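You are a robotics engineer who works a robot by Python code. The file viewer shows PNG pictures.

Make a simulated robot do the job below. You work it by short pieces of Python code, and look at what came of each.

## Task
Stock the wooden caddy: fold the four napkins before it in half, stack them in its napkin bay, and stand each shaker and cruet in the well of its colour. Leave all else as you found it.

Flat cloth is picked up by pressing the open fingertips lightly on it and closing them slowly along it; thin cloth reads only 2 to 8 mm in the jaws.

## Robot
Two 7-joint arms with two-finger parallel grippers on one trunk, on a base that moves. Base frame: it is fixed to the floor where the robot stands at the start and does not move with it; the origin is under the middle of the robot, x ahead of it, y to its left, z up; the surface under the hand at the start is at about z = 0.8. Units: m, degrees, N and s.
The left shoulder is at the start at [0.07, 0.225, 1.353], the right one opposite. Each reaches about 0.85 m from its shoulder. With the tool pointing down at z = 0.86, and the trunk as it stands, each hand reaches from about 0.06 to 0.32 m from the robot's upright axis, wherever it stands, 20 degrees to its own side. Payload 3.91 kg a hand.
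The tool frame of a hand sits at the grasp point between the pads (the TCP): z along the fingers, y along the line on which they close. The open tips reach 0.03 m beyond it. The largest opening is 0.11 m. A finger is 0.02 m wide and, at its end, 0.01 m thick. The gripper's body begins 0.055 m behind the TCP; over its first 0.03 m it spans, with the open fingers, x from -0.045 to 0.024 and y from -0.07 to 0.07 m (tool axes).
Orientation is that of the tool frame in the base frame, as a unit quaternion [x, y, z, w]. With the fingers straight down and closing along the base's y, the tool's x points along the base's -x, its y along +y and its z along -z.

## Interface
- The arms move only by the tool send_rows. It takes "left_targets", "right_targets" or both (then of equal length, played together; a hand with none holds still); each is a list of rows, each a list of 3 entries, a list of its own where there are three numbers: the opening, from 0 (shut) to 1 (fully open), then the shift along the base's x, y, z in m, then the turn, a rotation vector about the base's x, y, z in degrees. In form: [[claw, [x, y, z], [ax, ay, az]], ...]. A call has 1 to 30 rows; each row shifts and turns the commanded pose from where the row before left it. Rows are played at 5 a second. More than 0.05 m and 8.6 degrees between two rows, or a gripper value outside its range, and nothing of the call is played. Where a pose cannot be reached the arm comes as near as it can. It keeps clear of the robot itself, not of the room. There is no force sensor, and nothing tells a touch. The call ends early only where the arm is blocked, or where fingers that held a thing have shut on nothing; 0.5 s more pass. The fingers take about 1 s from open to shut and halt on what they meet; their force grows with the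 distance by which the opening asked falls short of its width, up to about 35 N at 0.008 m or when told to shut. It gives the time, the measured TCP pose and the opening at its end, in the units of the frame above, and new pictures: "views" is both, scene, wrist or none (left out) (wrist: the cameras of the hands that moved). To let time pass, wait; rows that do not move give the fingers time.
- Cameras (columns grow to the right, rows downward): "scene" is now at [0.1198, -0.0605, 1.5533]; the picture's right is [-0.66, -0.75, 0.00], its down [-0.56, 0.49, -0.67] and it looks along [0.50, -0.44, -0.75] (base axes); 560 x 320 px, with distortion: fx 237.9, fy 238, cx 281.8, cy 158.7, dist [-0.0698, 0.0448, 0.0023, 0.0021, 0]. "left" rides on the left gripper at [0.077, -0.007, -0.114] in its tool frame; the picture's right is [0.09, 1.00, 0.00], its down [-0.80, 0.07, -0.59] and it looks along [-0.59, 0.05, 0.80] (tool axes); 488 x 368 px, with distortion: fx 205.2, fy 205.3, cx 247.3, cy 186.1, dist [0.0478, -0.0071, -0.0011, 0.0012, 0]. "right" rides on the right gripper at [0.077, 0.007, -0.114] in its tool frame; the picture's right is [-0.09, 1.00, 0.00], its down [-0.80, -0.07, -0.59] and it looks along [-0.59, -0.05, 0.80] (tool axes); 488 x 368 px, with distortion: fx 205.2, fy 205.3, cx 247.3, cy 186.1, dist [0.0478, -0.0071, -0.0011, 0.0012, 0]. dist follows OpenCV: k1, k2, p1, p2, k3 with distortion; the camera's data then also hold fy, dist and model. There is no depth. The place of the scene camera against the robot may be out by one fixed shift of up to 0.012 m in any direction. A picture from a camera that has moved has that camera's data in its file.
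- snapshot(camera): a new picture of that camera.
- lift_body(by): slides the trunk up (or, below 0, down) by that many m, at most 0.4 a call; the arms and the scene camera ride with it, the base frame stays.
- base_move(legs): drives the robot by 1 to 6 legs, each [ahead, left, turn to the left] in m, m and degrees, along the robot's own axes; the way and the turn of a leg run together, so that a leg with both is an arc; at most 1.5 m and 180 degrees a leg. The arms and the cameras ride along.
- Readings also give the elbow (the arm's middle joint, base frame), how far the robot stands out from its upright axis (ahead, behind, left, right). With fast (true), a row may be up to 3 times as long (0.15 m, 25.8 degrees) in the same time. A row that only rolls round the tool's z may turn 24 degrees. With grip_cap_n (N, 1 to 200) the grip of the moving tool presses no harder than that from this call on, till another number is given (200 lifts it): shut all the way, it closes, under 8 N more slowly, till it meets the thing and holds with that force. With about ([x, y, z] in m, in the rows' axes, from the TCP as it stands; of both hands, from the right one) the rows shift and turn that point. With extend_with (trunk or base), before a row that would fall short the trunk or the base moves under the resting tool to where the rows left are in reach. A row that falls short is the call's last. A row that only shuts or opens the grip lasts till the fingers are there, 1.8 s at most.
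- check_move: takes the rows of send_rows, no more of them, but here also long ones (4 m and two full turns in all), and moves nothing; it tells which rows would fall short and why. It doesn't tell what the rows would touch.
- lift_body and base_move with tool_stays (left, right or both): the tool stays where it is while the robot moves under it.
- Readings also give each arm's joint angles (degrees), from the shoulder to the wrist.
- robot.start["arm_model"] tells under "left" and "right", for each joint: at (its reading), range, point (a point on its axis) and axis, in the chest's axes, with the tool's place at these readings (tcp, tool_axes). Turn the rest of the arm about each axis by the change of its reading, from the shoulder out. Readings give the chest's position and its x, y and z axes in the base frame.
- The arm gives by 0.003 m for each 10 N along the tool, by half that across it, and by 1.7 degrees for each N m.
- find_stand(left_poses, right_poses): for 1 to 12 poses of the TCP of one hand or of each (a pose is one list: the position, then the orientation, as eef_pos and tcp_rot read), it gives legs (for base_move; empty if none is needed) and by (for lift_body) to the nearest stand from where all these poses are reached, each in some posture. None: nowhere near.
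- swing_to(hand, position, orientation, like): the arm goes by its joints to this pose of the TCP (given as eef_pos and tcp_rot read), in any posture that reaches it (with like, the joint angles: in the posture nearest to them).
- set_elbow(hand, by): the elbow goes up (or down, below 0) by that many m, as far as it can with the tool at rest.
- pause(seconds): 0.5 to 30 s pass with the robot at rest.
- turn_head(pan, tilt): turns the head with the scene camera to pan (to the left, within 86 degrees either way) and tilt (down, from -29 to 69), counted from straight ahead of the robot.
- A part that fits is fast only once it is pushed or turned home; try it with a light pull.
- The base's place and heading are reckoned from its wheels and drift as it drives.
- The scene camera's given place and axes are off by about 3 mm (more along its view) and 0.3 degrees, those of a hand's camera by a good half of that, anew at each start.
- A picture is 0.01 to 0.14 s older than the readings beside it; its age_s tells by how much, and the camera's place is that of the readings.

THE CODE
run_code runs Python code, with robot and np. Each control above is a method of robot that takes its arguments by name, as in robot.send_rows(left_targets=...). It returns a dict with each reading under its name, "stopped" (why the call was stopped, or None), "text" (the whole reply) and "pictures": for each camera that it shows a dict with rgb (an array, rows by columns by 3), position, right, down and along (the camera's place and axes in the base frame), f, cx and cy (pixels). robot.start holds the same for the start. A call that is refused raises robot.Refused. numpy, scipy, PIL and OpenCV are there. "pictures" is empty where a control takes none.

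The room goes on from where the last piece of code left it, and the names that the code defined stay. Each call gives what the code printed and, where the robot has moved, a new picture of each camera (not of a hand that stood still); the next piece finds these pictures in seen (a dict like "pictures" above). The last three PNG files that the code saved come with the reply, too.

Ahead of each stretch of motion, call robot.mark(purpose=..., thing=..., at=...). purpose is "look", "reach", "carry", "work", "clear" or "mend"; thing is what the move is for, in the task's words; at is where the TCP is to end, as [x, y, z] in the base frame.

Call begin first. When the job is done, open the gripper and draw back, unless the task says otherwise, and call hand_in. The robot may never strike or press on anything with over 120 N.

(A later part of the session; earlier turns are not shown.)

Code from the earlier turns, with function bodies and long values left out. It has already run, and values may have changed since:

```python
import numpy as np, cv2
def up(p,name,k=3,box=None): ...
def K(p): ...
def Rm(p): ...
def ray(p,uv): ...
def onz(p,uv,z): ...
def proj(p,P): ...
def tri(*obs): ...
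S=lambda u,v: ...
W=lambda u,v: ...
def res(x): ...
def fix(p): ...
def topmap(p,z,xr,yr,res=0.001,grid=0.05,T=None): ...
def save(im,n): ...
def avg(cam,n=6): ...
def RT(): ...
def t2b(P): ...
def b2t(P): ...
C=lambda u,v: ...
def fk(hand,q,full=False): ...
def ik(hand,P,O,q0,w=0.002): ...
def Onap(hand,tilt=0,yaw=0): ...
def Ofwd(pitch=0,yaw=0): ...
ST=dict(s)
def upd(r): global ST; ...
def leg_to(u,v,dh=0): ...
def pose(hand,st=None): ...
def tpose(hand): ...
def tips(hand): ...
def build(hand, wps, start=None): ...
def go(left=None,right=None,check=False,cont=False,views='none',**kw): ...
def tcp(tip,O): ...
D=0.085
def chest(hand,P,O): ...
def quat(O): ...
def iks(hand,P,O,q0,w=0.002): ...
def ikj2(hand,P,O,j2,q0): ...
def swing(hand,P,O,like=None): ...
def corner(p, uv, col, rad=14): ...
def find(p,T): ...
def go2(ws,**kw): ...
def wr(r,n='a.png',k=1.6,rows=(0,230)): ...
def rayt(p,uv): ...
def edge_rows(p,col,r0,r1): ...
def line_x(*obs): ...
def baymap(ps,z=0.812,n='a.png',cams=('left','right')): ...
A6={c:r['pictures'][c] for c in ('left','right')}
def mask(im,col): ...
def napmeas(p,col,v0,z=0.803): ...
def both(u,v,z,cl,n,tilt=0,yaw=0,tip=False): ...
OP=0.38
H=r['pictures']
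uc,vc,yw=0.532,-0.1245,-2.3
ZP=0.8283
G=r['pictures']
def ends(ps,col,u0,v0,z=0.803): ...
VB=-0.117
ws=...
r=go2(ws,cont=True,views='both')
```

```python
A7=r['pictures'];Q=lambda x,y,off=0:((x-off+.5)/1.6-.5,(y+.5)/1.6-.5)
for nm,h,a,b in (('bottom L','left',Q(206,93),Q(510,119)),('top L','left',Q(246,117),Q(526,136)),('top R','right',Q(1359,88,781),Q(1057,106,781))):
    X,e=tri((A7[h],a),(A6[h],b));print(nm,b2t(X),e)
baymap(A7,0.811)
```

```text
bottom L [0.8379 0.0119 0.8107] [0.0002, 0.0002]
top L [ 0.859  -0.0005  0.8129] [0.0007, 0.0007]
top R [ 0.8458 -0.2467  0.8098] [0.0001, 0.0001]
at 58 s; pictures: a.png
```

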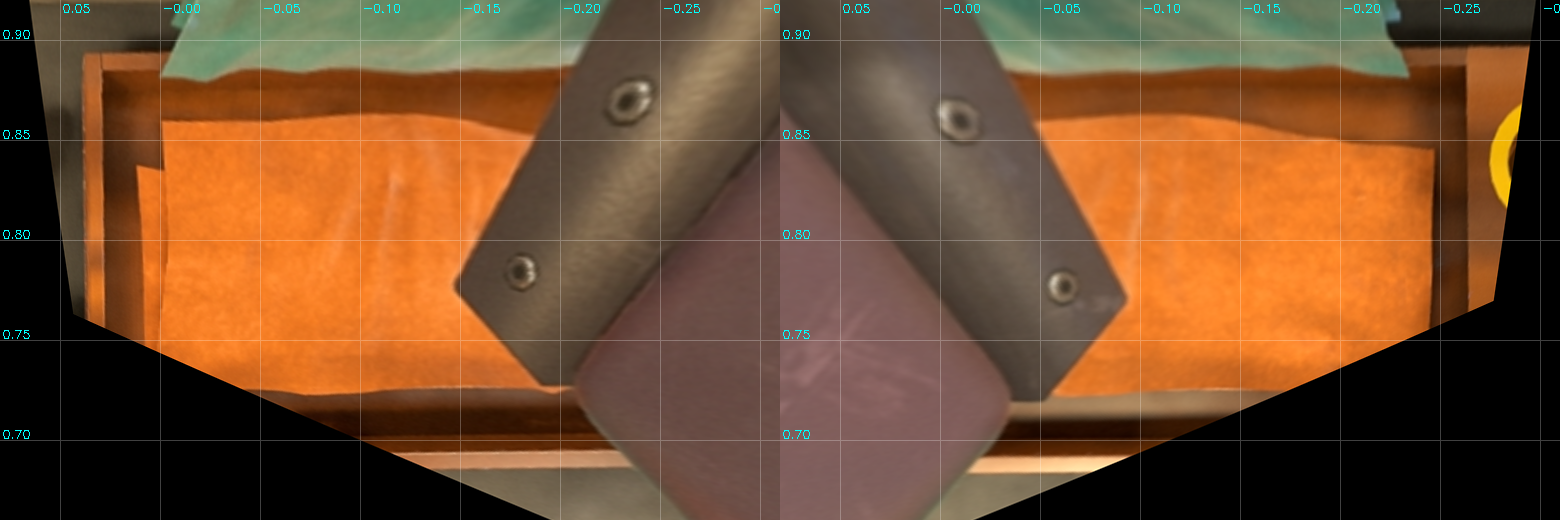

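```python
def laydown(dz=0,uf=0.738):
    return [both(0.868,VB,0.936,0,2,tilt=38,tip=True),both(0.83,VB,0.90+dz,0,3,tilt=38,tip=True),both(0.783,VB,0.865+dz,0,4,tilt=37,tip=True),both(uf+0.008,VB,0.836+dz,0,4,tilt=34,tip=True),both(uf,VB,0.832+dz,0,1,tilt=33,tip=True)]
r=go2(laydown(0.001,0.739),cont=True,views='both');wr(r,'b.png');baymap(r['pictures'],0.815)
```

```text
left tcp [ 0.722  -0.0314  0.8581] err mm [-0.7  0.6 -0.1] ang 0.1 w 0.0016 [6.6, -2.5, -23.0, 80.0, 21.4, -54.2, -87.8]
right tcp [ 0.7219 -0.2017  0.8588] err mm [-0.7  0.3  0.6] ang 0.1 w 0.0018 [6.8, -5.1, -22.6, 78.9, 24.1, -53.4, -91.4]
at 63 s; pictures: scene, right, left, b.png, a.png
```

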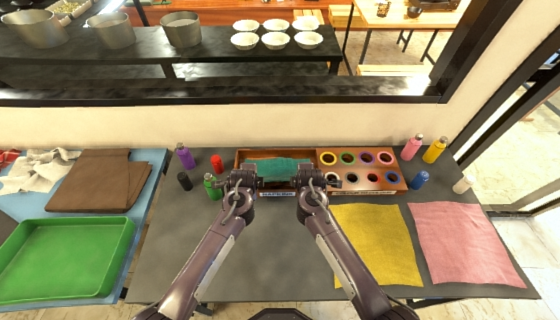

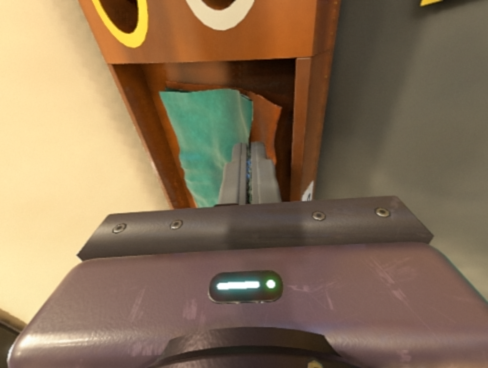

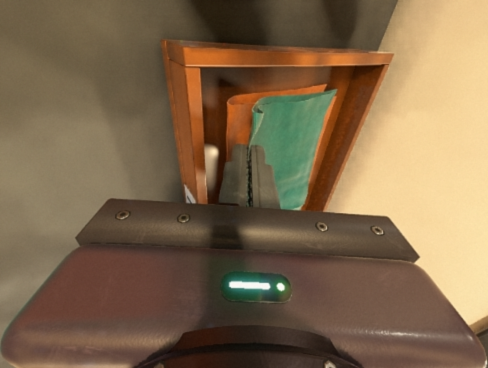

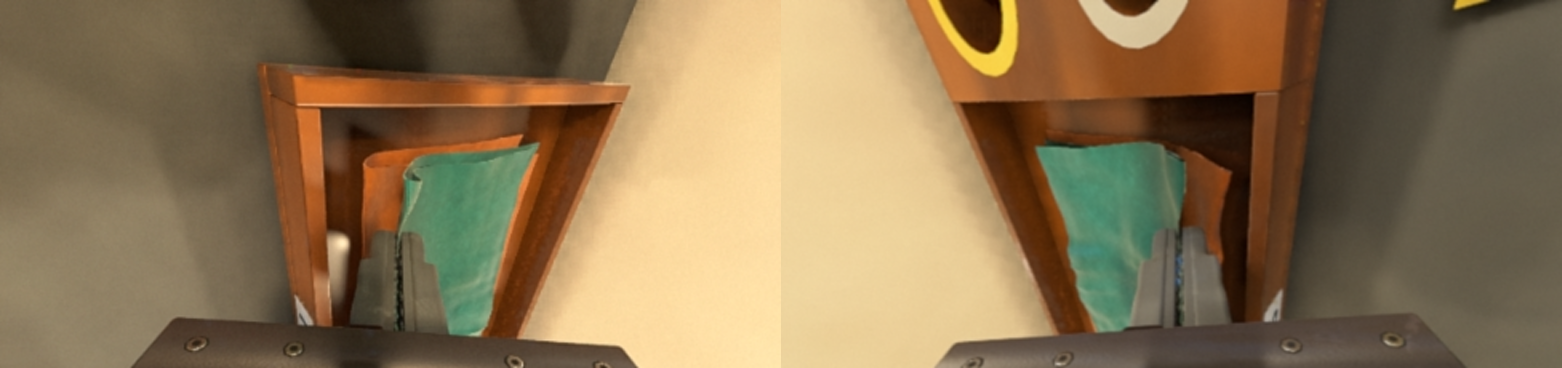

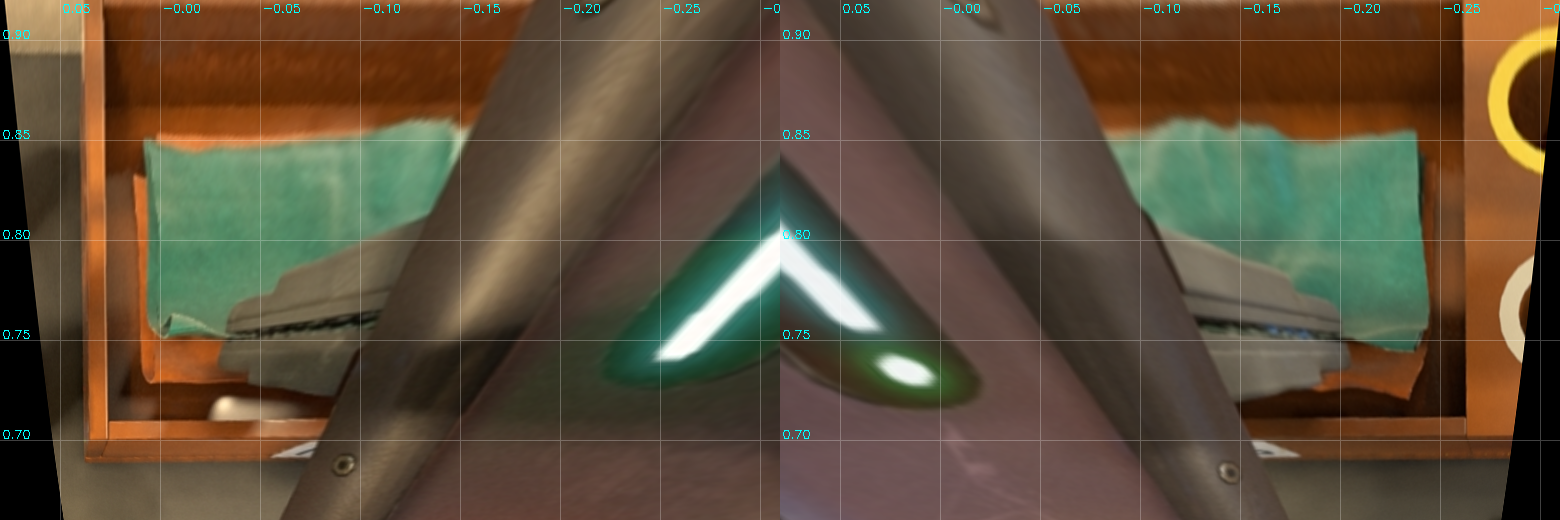

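```python
def release(dz,uf):
    return [both(uf,VB,0.832+dz,0.14,1,tilt=33,tip=True),both(uf-0.018,VB,0.858+dz,0.16,3,tilt=33,tip=True),both(0.68,VB,0.905,0.28,3,tilt=26,tip=True),both(0.60,VB,0.93,OP,3,tilt=10),both(0.535,VB,0.91,OP,3)]
robot.mark(purpose='clear',thing='teal napkin',at=t2b([0.535,VB-D,0.91]).tolist())
r=go2(release(0.001,0.739),cont=True,views='both')
A8=avg('scene',4);up(A8,'a.png',7,(200,130,420,300))
save(topmap(A8,0.815,(0.66,0.92),(-0.31,0.08),res=0.0005,T=t2b),'b.png')
napmeas(A8,'yellow',-0.402)
```

```text
left tcp [ 0.535  -0.0315  0.9096] err mm [ 0.   0.5 -0.4] ang 0.2 w 0.0417 [-1.2, 10.4, -37.1, 107.2, 38.4, -102.4, -90.0]
right tcp [ 0.535  -0.2016  0.9108] err mm [-0.   0.4  0.8] ang 0.2 w 0.0415 [1.5, 10.9, -41.0, 105.8, 44.0, -103.3, -92.1]
v-0.317: 0.5635 0.6300 mid 0.5967
v-0.362: 0.5090 0.6120 mid 0.5605
v-0.402: 0.4570 0.6655 mid 0.5613
v-0.442: 0.4120 0.6615 mid 0.5367
v-0.487: 0.4085 0.6575 mid 0.5330
v-0.517: 0.4065 0.6595 mid 0.5330
u0.42: -0.4335 -0.5240 mid -0.4788
u0.53: -0.3405 -0.5320 mid -0.4363
u0.64: -0.3830 -0.5255 mid -0.4543
at 67 s; pictures: scene, right, left, a.png, b.png
```

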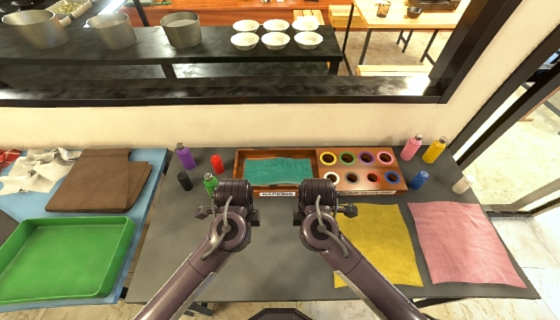

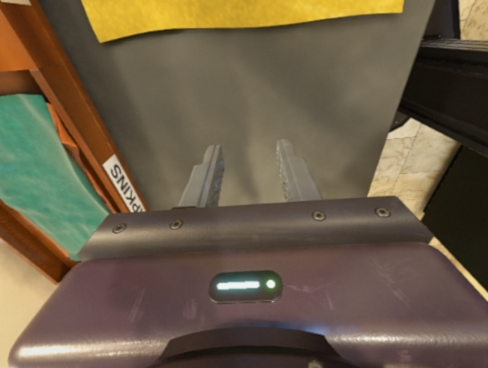

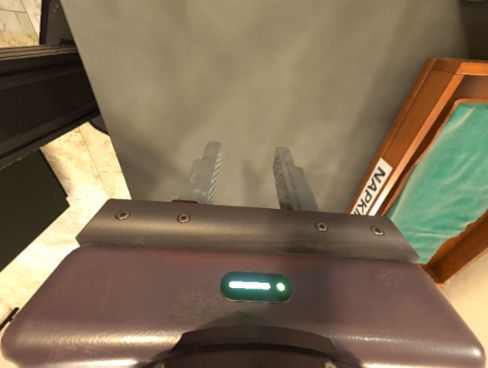

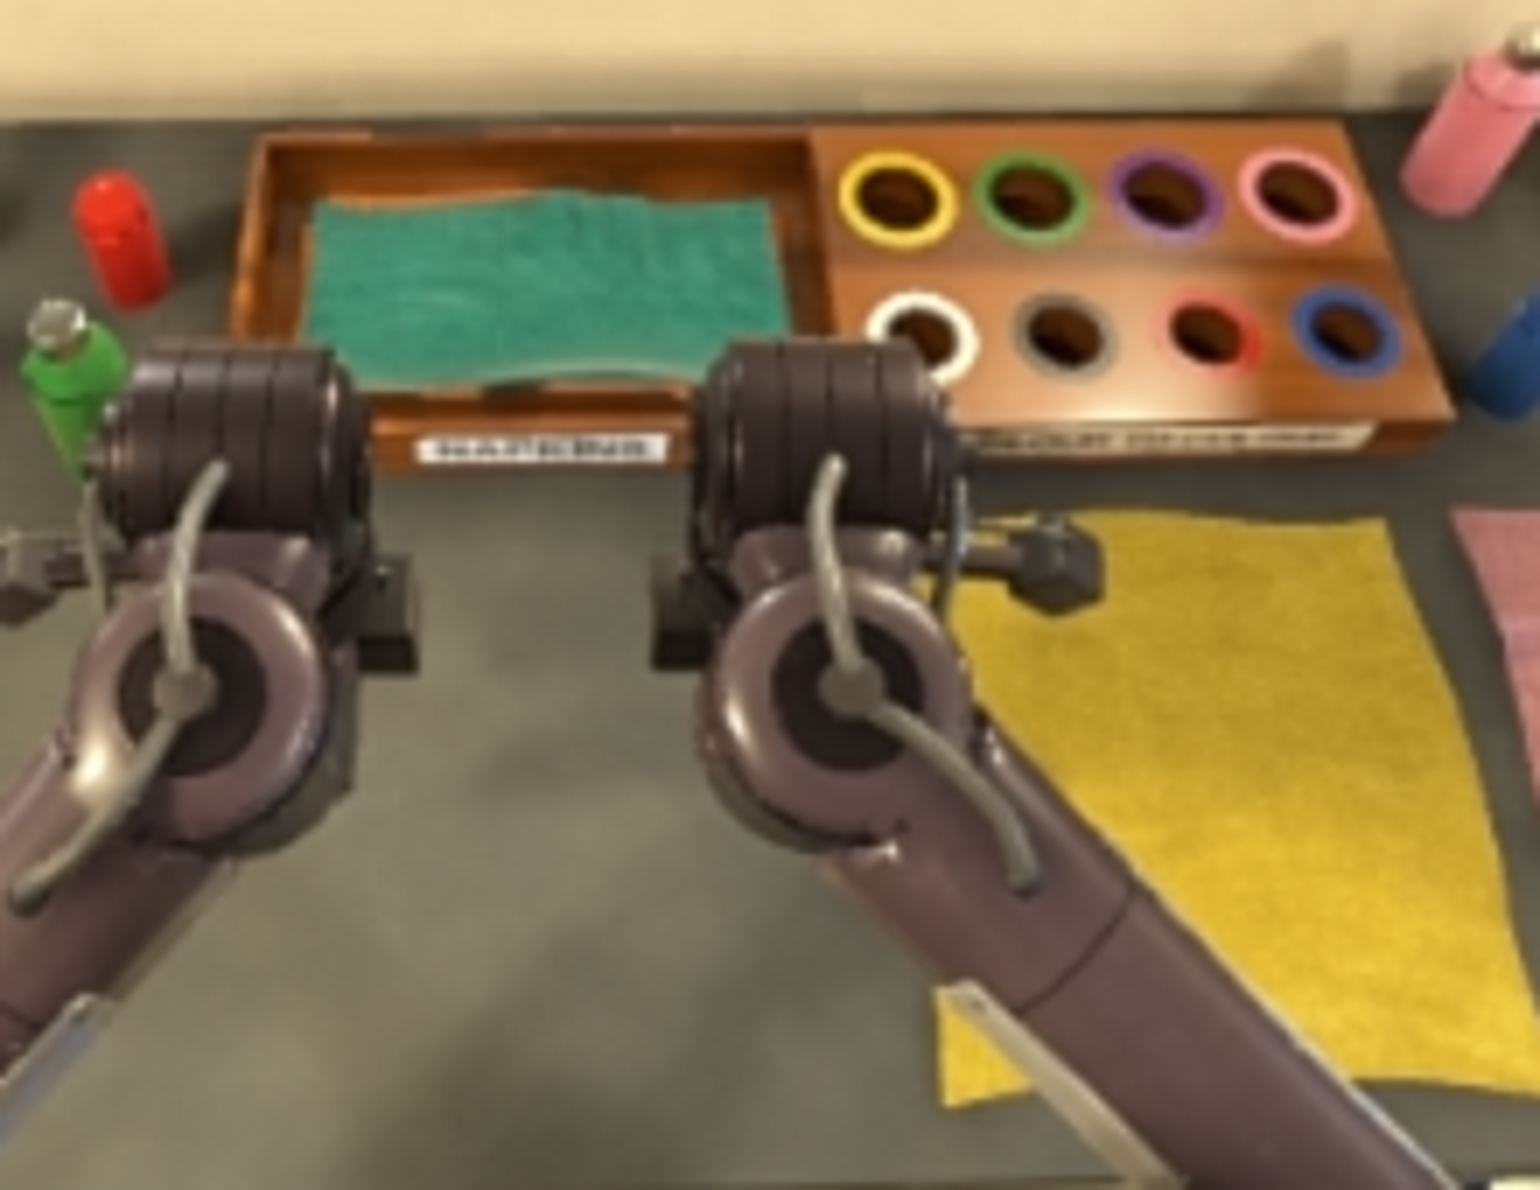

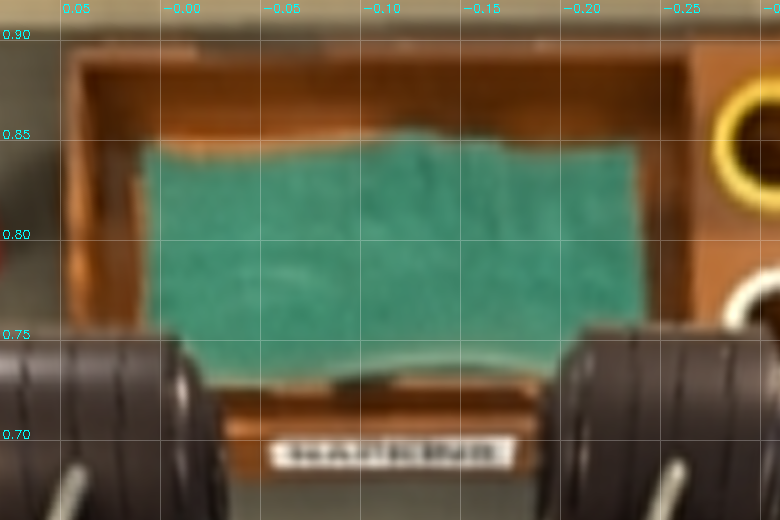

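```python
print(b2t(ST['robot x, y, heading'][:2]+[0]))
robot.mark(purpose='reach',thing='yellow napkin',at=t2b([0.533,-0.402-D,0.83]).tolist())
r=upd(robot.base_move(legs=[leg_to(0.155,-0.402)]));print(b2t(ST['robot x, y, heading'][:2]+[0]),ST['robot x, y, heading'],tpose('left')[0],tpose('right')[0])
H={c:avg(c,2) for c in ('left','right')};HY=H
c,y,res=ends(H,'yellow',0.533,-0.402);print(c,-y)
save(np.hstack([topmap(H[c],0.803,(0.35,0.75),(-0.61,-0.2),res=0.0006,T=t2b) for c in ('left','right')]),'a.png')
A9=avg('scene',4);up(A9,'b.png',3)
```

```text
[ 0.1547 -0.1162  0.    ]
[ 0.1594 -0.4055  0.    ] [0.0149, -0.4355, -19.3] [ 0.5355 -0.3106  0.9098] [ 0.5363 -0.4804  0.9113]
left near [ 0.409 -0.274] far [ 0.6595 -0.277 ] mid [ 0.5343 -0.2755] | at 0.10: 0.4115 0.6595 0.5355
right near [ 0.4075 -0.523 ] far [ 0.6605 -0.525 ] mid [ 0.534 -0.524] | at 0.10: 0.409 0.659 0.534
[ 0.5341 -0.3998] -0.05764160984231151
at 69 s; pictures: scene, right, left, a.png, b.png
```

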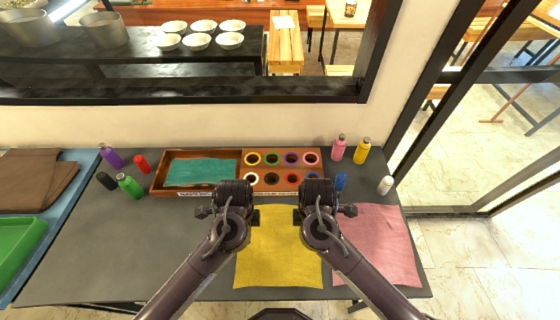

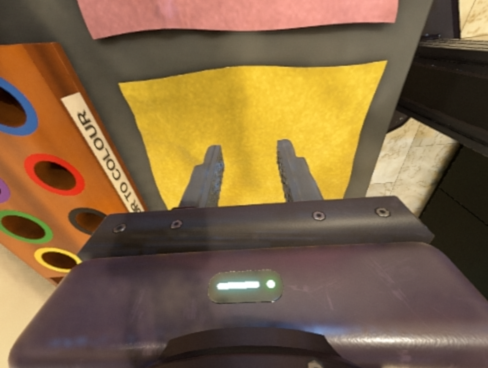

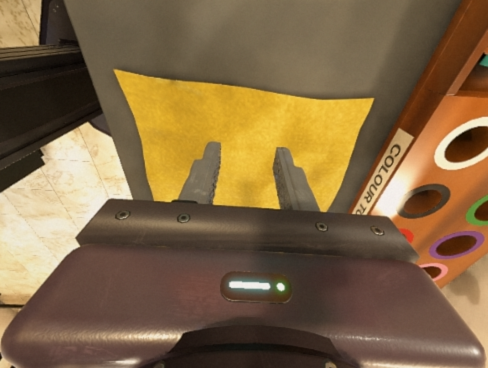

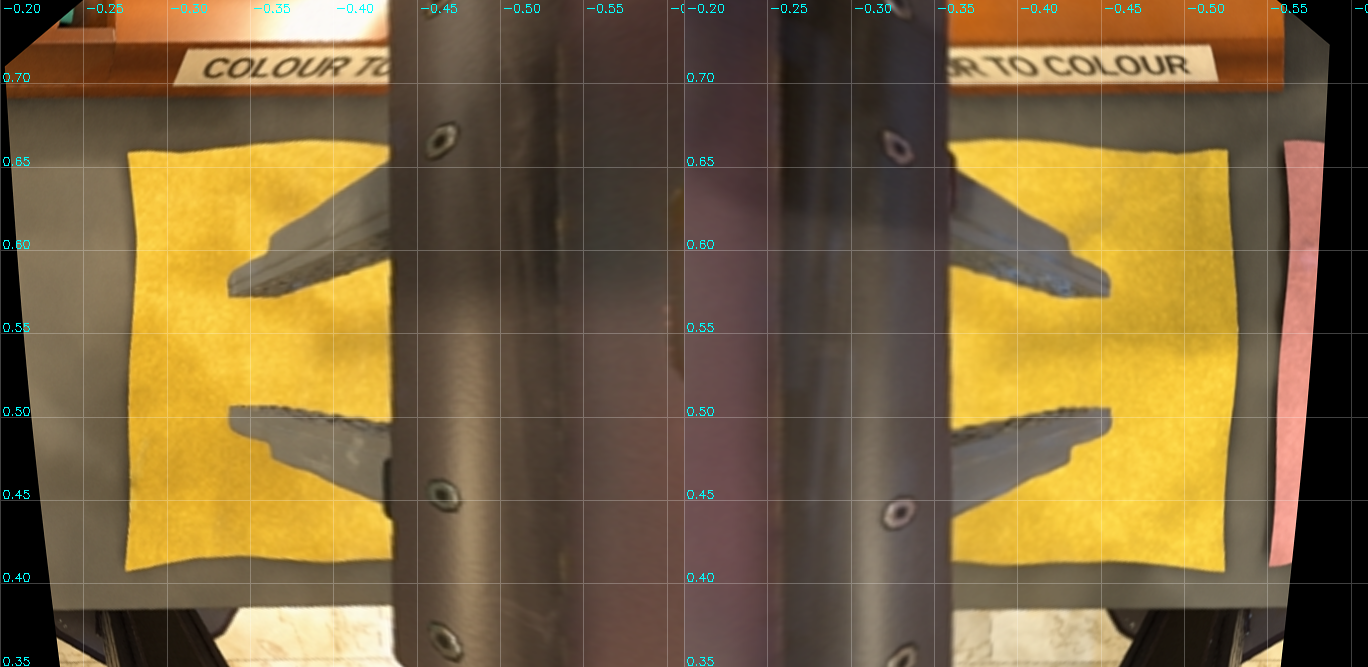

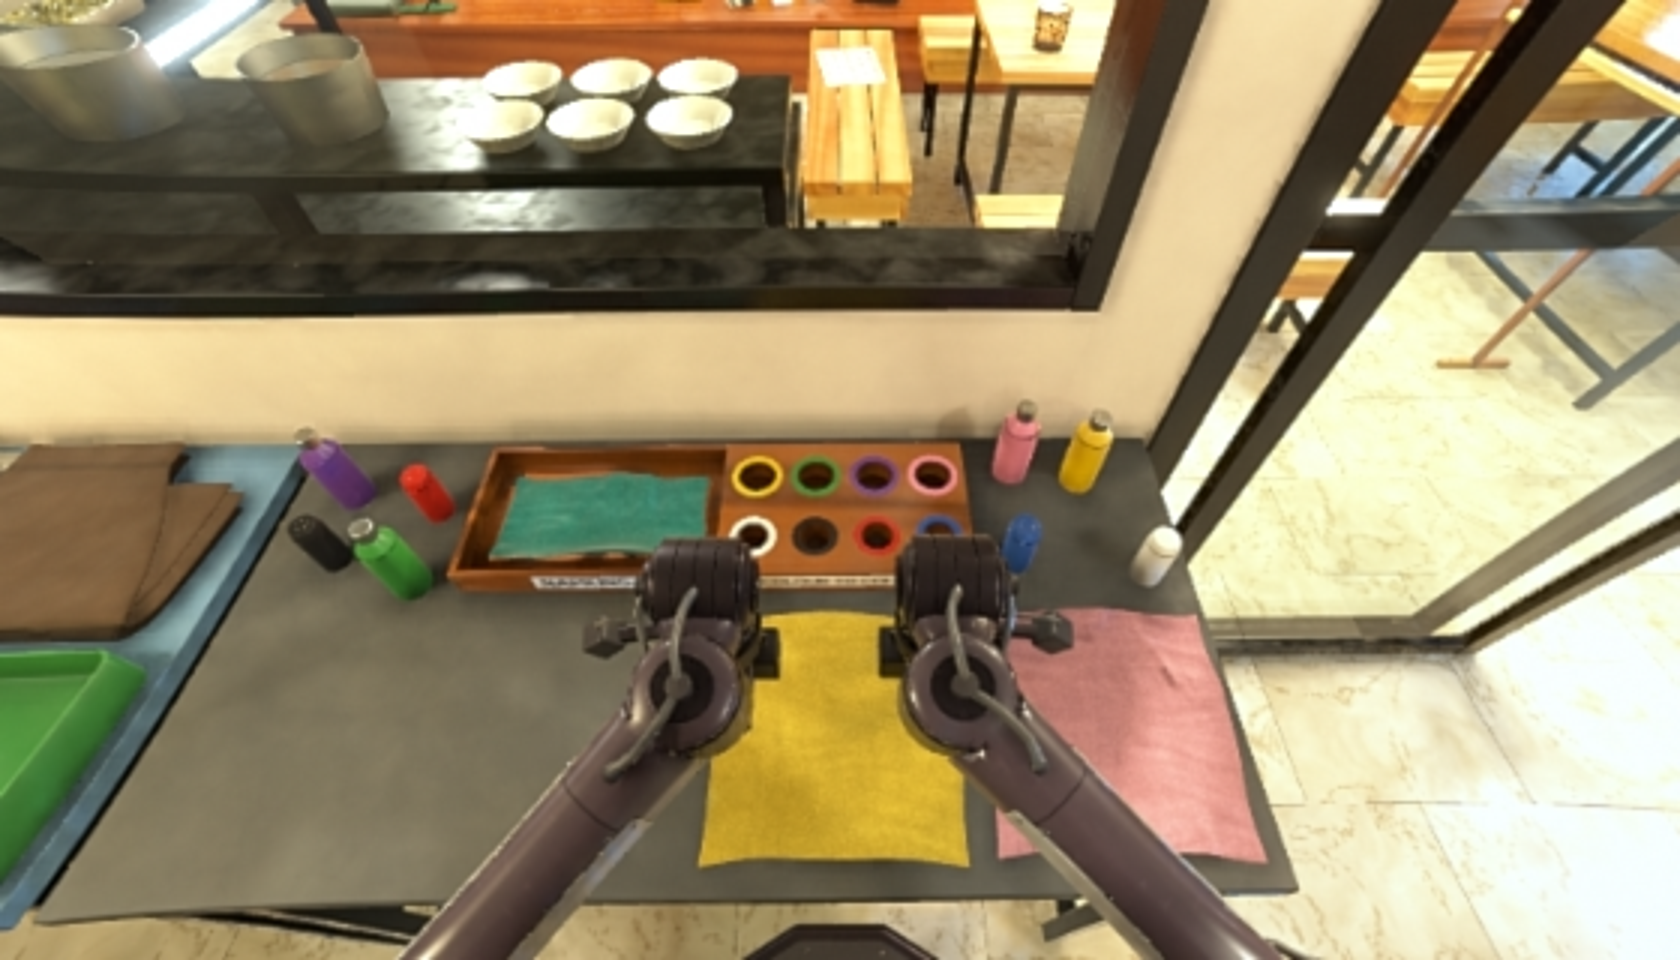

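```python
uc,vc,yw=0.535,-0.4015,-0.4
go2([both(uc,vc,0.842,OP,3,yaw=yw),both(uc,vc,ZP,OP,2,yaw=yw)])
robot.mark(purpose='work',thing='yellow napkin',at=t2b([uc,vc-D,0.83]).tolist())
r=go2([both(uc,vc,ZP,0,9,yaw=yw)],cont=True,views='wrist')
G=r['pictures'];print(ends(G,'yellow',uc,vc)[:2]);wr(r)
```

```text
left tcp [ 0.535  -0.3193  0.8312] err mm [-0.6 -2.8  2.9] ang 0.3 w 0.0418 [-5.8, 1.9, -30.8, 94.3, 35.0, -87.6, -94.5]
right tcp [ 0.5342 -0.4894  0.831 ] err mm [-0.2 -2.9  2.7] ang 0.3 w 0.0414 [-5.6, 1.5, -31.2, 93.9, 40.6, -87.4, -98.6]
left tcp [ 0.536  -0.3197  0.8311] err mm [ 0.4 -3.2  2.8] ang 0.3 w 0.0018 [-5.5, 2.0, -30.8, 94.1, 34.6, -87.8, -94.5]
right tcp [ 0.5344 -0.4891  0.831 ] err mm [-0.  -2.6  2.7] ang 0.3 w 0.0018 [-5.5, 1.4, -31.3, 93.8, 40.6, -87.6, -98.4]
left near [ 0.422 -0.276] far [ 0.6435 -0.278 ] mid [ 0.5328 -0.277 ] | at 0.10: 0.4255 0.6445 0.535
right near [ 0.423  -0.5235] far [ 0.646  -0.5235] mid [ 0.5345 -0.5235] | at 0.10: 0.424 0.644 0.534
(array([ 0.5336, -0.4003]), np.float64(-0.40675833532445144))
at 75 s; pictures: scene, right, left, a.png
```

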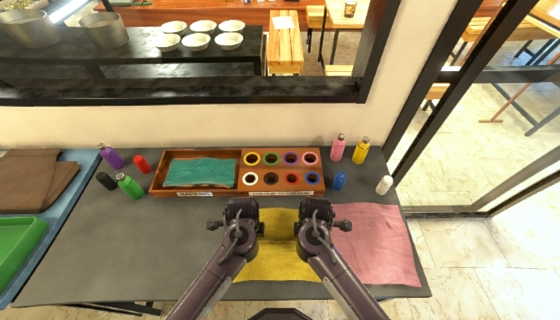

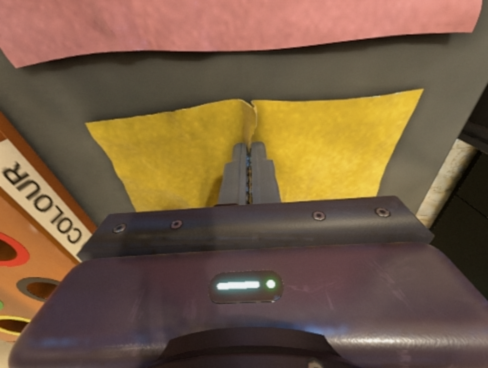

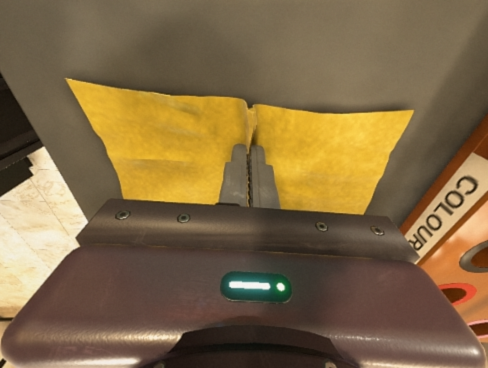

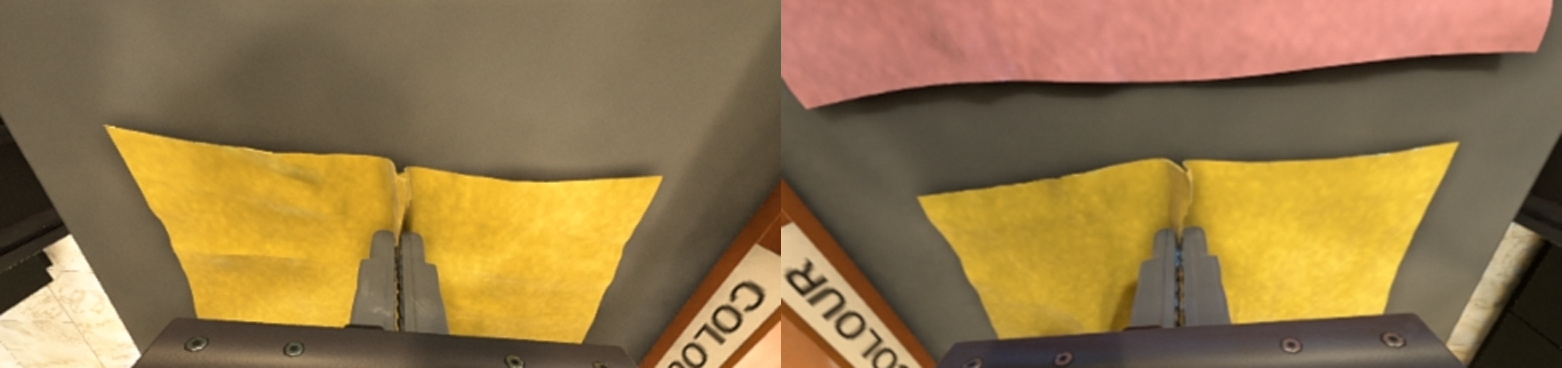

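```python
def avg(cam,n=3):
    ps=[upd(robot.snapshot(camera=cam))['pictures'][cam] for i in range(n)]
    p=dict(ps[-1]);p['rgb']=np.mean([q['rgb'].astype(float) for q in ps],0).round().astype(np.uint8)
    return fix(p) if cam=='scene' else p
robot.mark(purpose='carry',thing='yellow napkin',at=t2b([0.722,VB-D,0.86]).tolist())
def liftup(): return [both(uc,vc,0.82,0,2,yaw=yw,tip=True),both(uc,vc,0.90,0,4,yaw=yw,tip=True),both(uc+0.025,vc,0.955,0,3,tilt=7,yaw=yw/2,tip=True),both(uc+0.07,vc,0.98,0,3,tilt=15,tip=True)]
go2(liftup(),cont=True)
r=upd(robot.base_move(legs=[leg_to(0.158,-0.12)]))
B={c:avg(c,2) for c in ('scene','left','right')}
print(b2t(ST['robot x, y, heading'][:2]+[0]),ST['robot x, y, heading'],tips('left'),tips('right'))
baymap(B,0.839);wr(B,'b.png')
```

```text
left tcp [ 0.5972 -0.3183  1.0089] err mm [-0.  -1.8 -0.1] ang 0.2 w 0.0018 [10.2, 15.7, -41.5, 115.9, 35.4, -104.2, -81.8]
right tcp [ 0.5968 -0.4879  1.0087] err mm [-0.4 -1.4 -0.3] ang 0.3 w 0.0018 [12.5, 17.3, -45.0, 115.4, 43.5, -104.9, -85.4]
[ 0.1572 -0.1204  0.    ] [0.108, -0.166, -19.6] [ 0.6066 -0.0353  0.98  ] [ 0.605  -0.2046  0.9795]
at 81 s; pictures: scene, right, left, a.png, b.png
```

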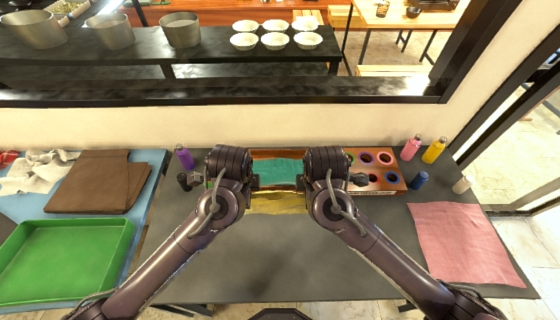

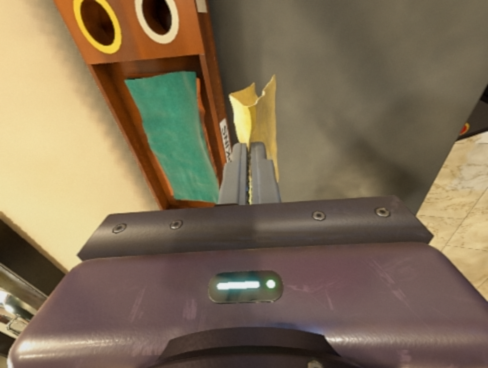

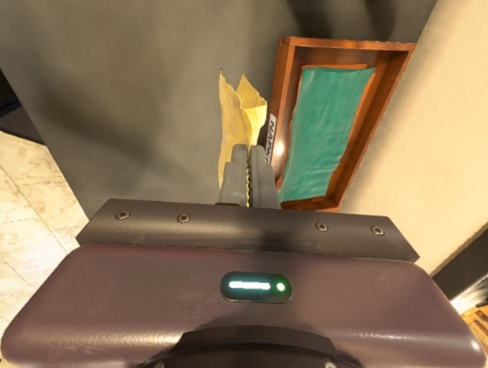

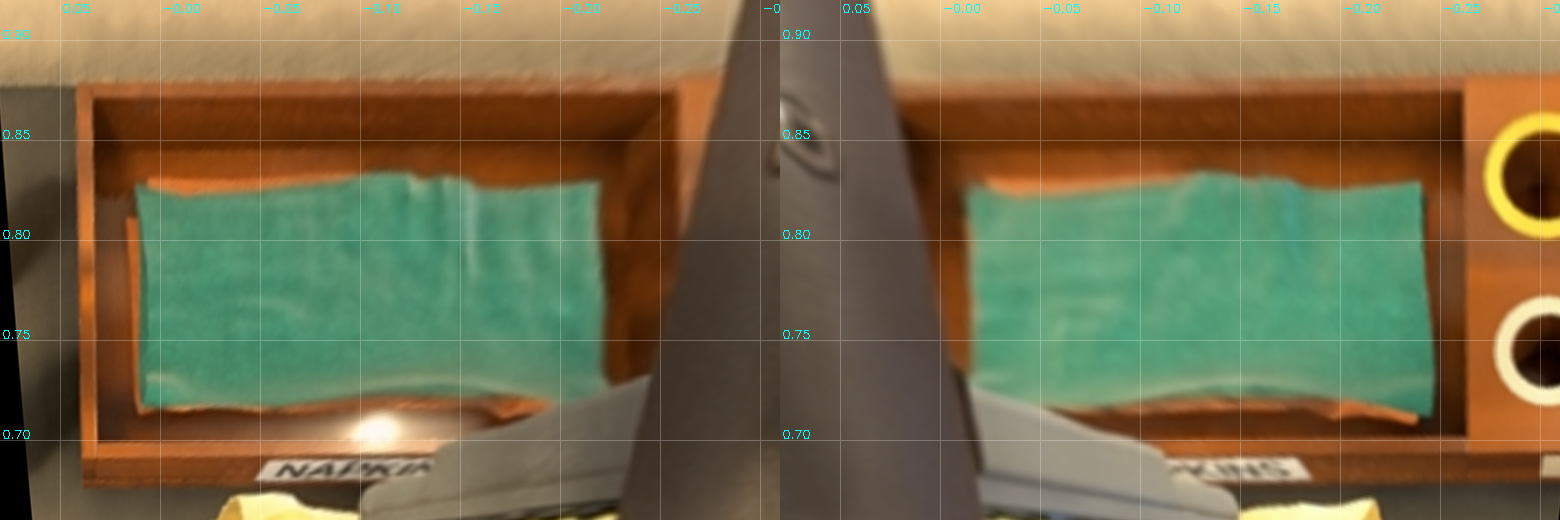

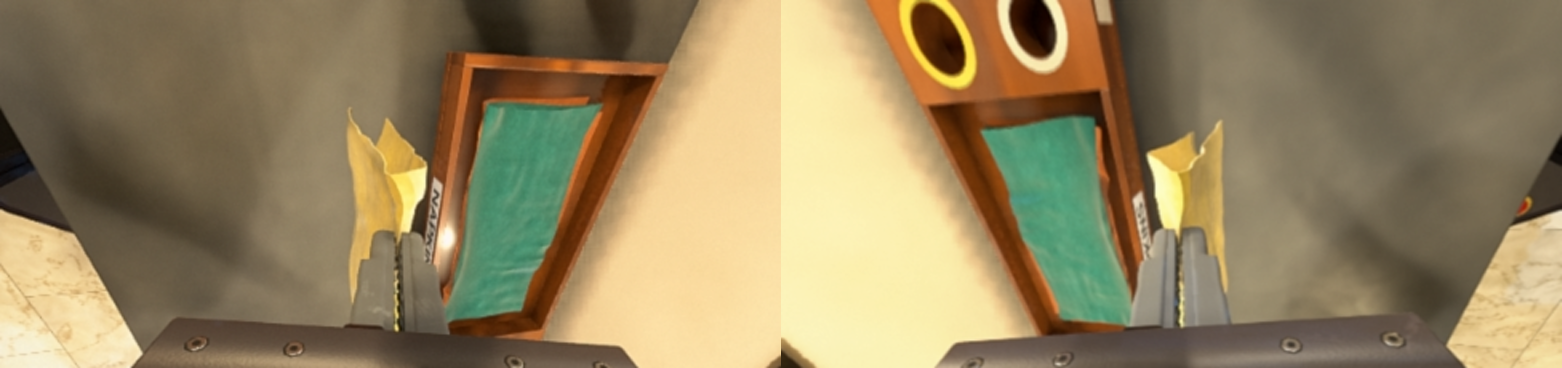

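```python
VB=-0.119
def over(): return [both(0.83,VB,0.98,0,7,tilt=35,tip=True),both(0.872,VB,0.97,0,3,tilt=38,tip=True),both(0.874,VB,0.96,0,1,tilt=38,tip=True)]
r=go2(over()+laydown(0.004,0.738),views='both');wr(r,'b.png');baymap(r['pictures'],0.82)
```

```text
left tcp [ 0.7216 -0.0362  0.8618] err mm [-0.1 -2.2  0.6] ang 0.3 w 0.0018 [5.9, -3.9, -22.8, 80.7, 23.8, -53.8, -90.5]
right tcp [ 0.722  -0.2063  0.8616] err mm [ 0.3 -2.3  0.4] ang 0.2 w 0.0018 [6.1, -4.5, -22.4, 80.2, 23.5, -53.9, -91.1]
at 87 s; pictures: scene, right, left, b.png, a.png
```

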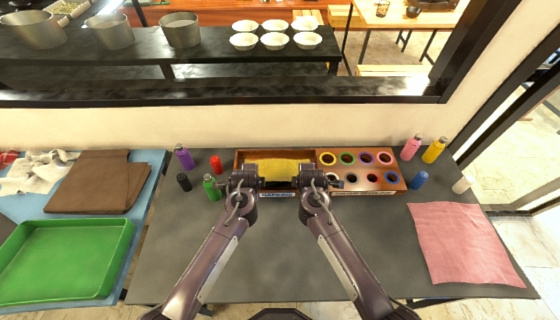

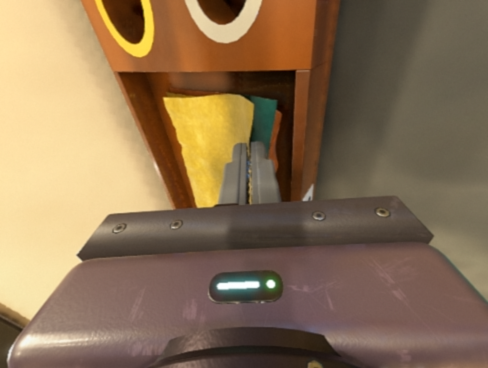

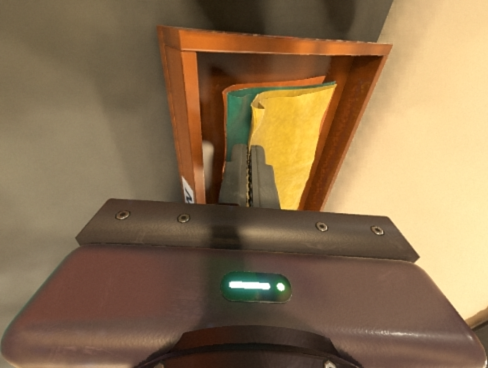

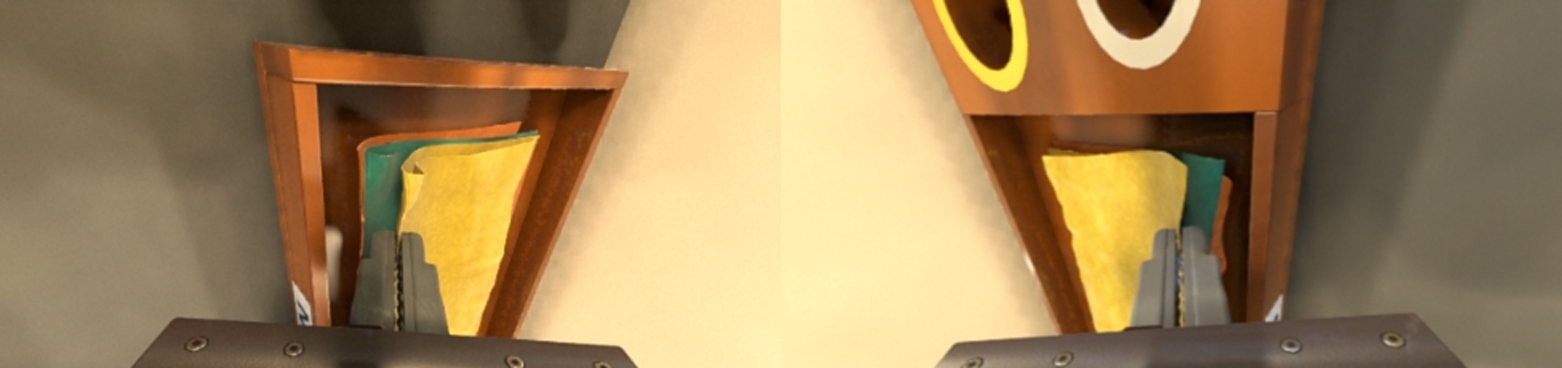

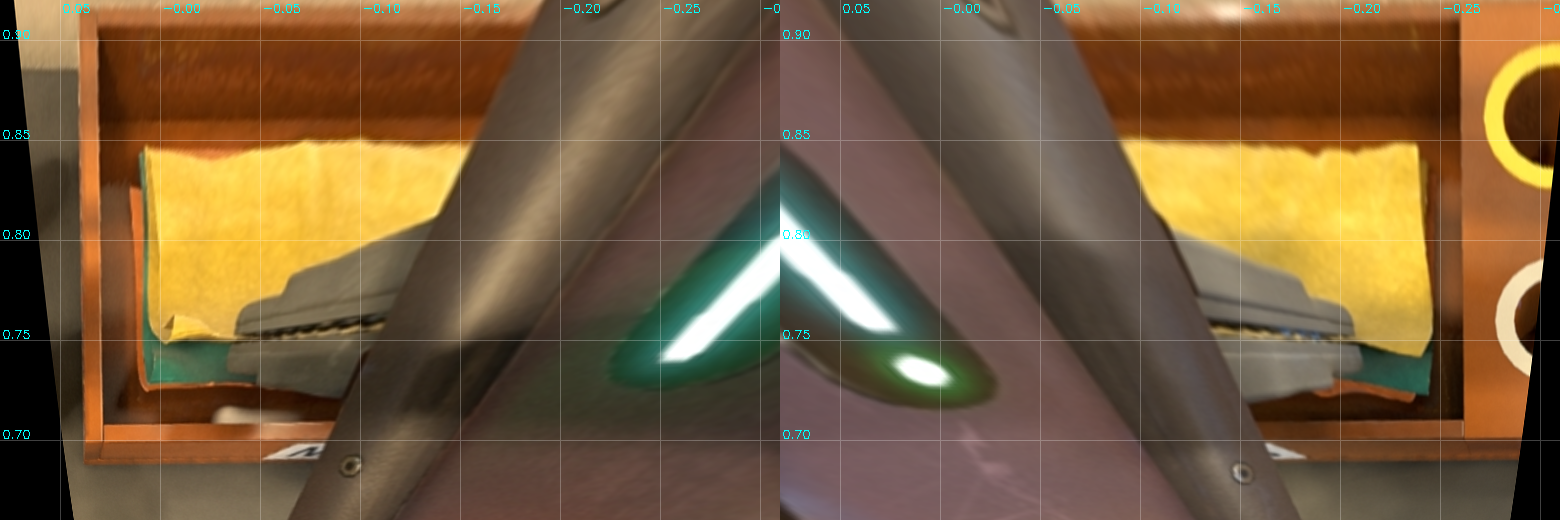

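```python
robot.mark(purpose='clear',thing='yellow napkin',at=t2b([0.62,VB-D,0.91]).tolist())
go2(release(0.004,0.738)[:3]+[both(0.635,VB,0.925,OP,2,tilt=12),both(0.62,VB,0.915,OP,2)],cont=True)
robot.mark(purpose='reach',thing='pink napkin',at=t2b([0.54,-0.685-D,0.83]).tolist())
r=upd(robot.base_move(legs=[leg_to(0.075,-0.683)]))
H={c:avg(c,3) for c in ('left','right')};HP=H
print(b2t(ST['robot x, y, heading'][:2]+[0]),ST['robot x, y, heading'],tpose('left')[0],tpose('right')[0])
c,y,res=ends(H,'pink',0.54,-0.683);print(c,-y)
save(np.hstack([topmap(H[c],0.803,(0.35,0.95),(-0.89,-0.48),res=0.0006,T=t2b) for c in ('left','right')]),'a.png')
A10=avg('scene',4);up(A10,'b.png',3)
```

```text
left tcp [ 0.62   -0.0365  0.9161] err mm [-0.  -2.5  1.1] ang 0.2 w 0.0418 [10.2, 2.2, -30.6, 92.7, 34.1, -102.4, -93.3]
right tcp [ 0.6203 -0.2069  0.9153] err mm [ 0.3 -2.9  0.3] ang 0.3 w 0.0418 [10.5, 2.0, -30.9, 92.2, 35.8, -102.3, -95.0]
[ 0.079  -0.6752  0.    ] [-0.1509, -0.6629, -19.4] [ 0.5373 -0.5873  0.916 ] [ 0.5383 -0.7575  0.9156]
left near [ 0.4115 -0.552 ] far [ 0.6635 -0.5605] mid [ 0.5375 -0.5563] | at 0.10: 0.416 0.663 0.5395
right near [ 0.4035 -0.799 ] far [ 0.66   -0.8075] mid [ 0.5318 -0.8033] | at 0.10: 0.407 0.6595 0.5332
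[ 0.5346 -0.6798] -1.333567767848579
at 94 s; pictures: scene, right, left, a.png, b.png
```

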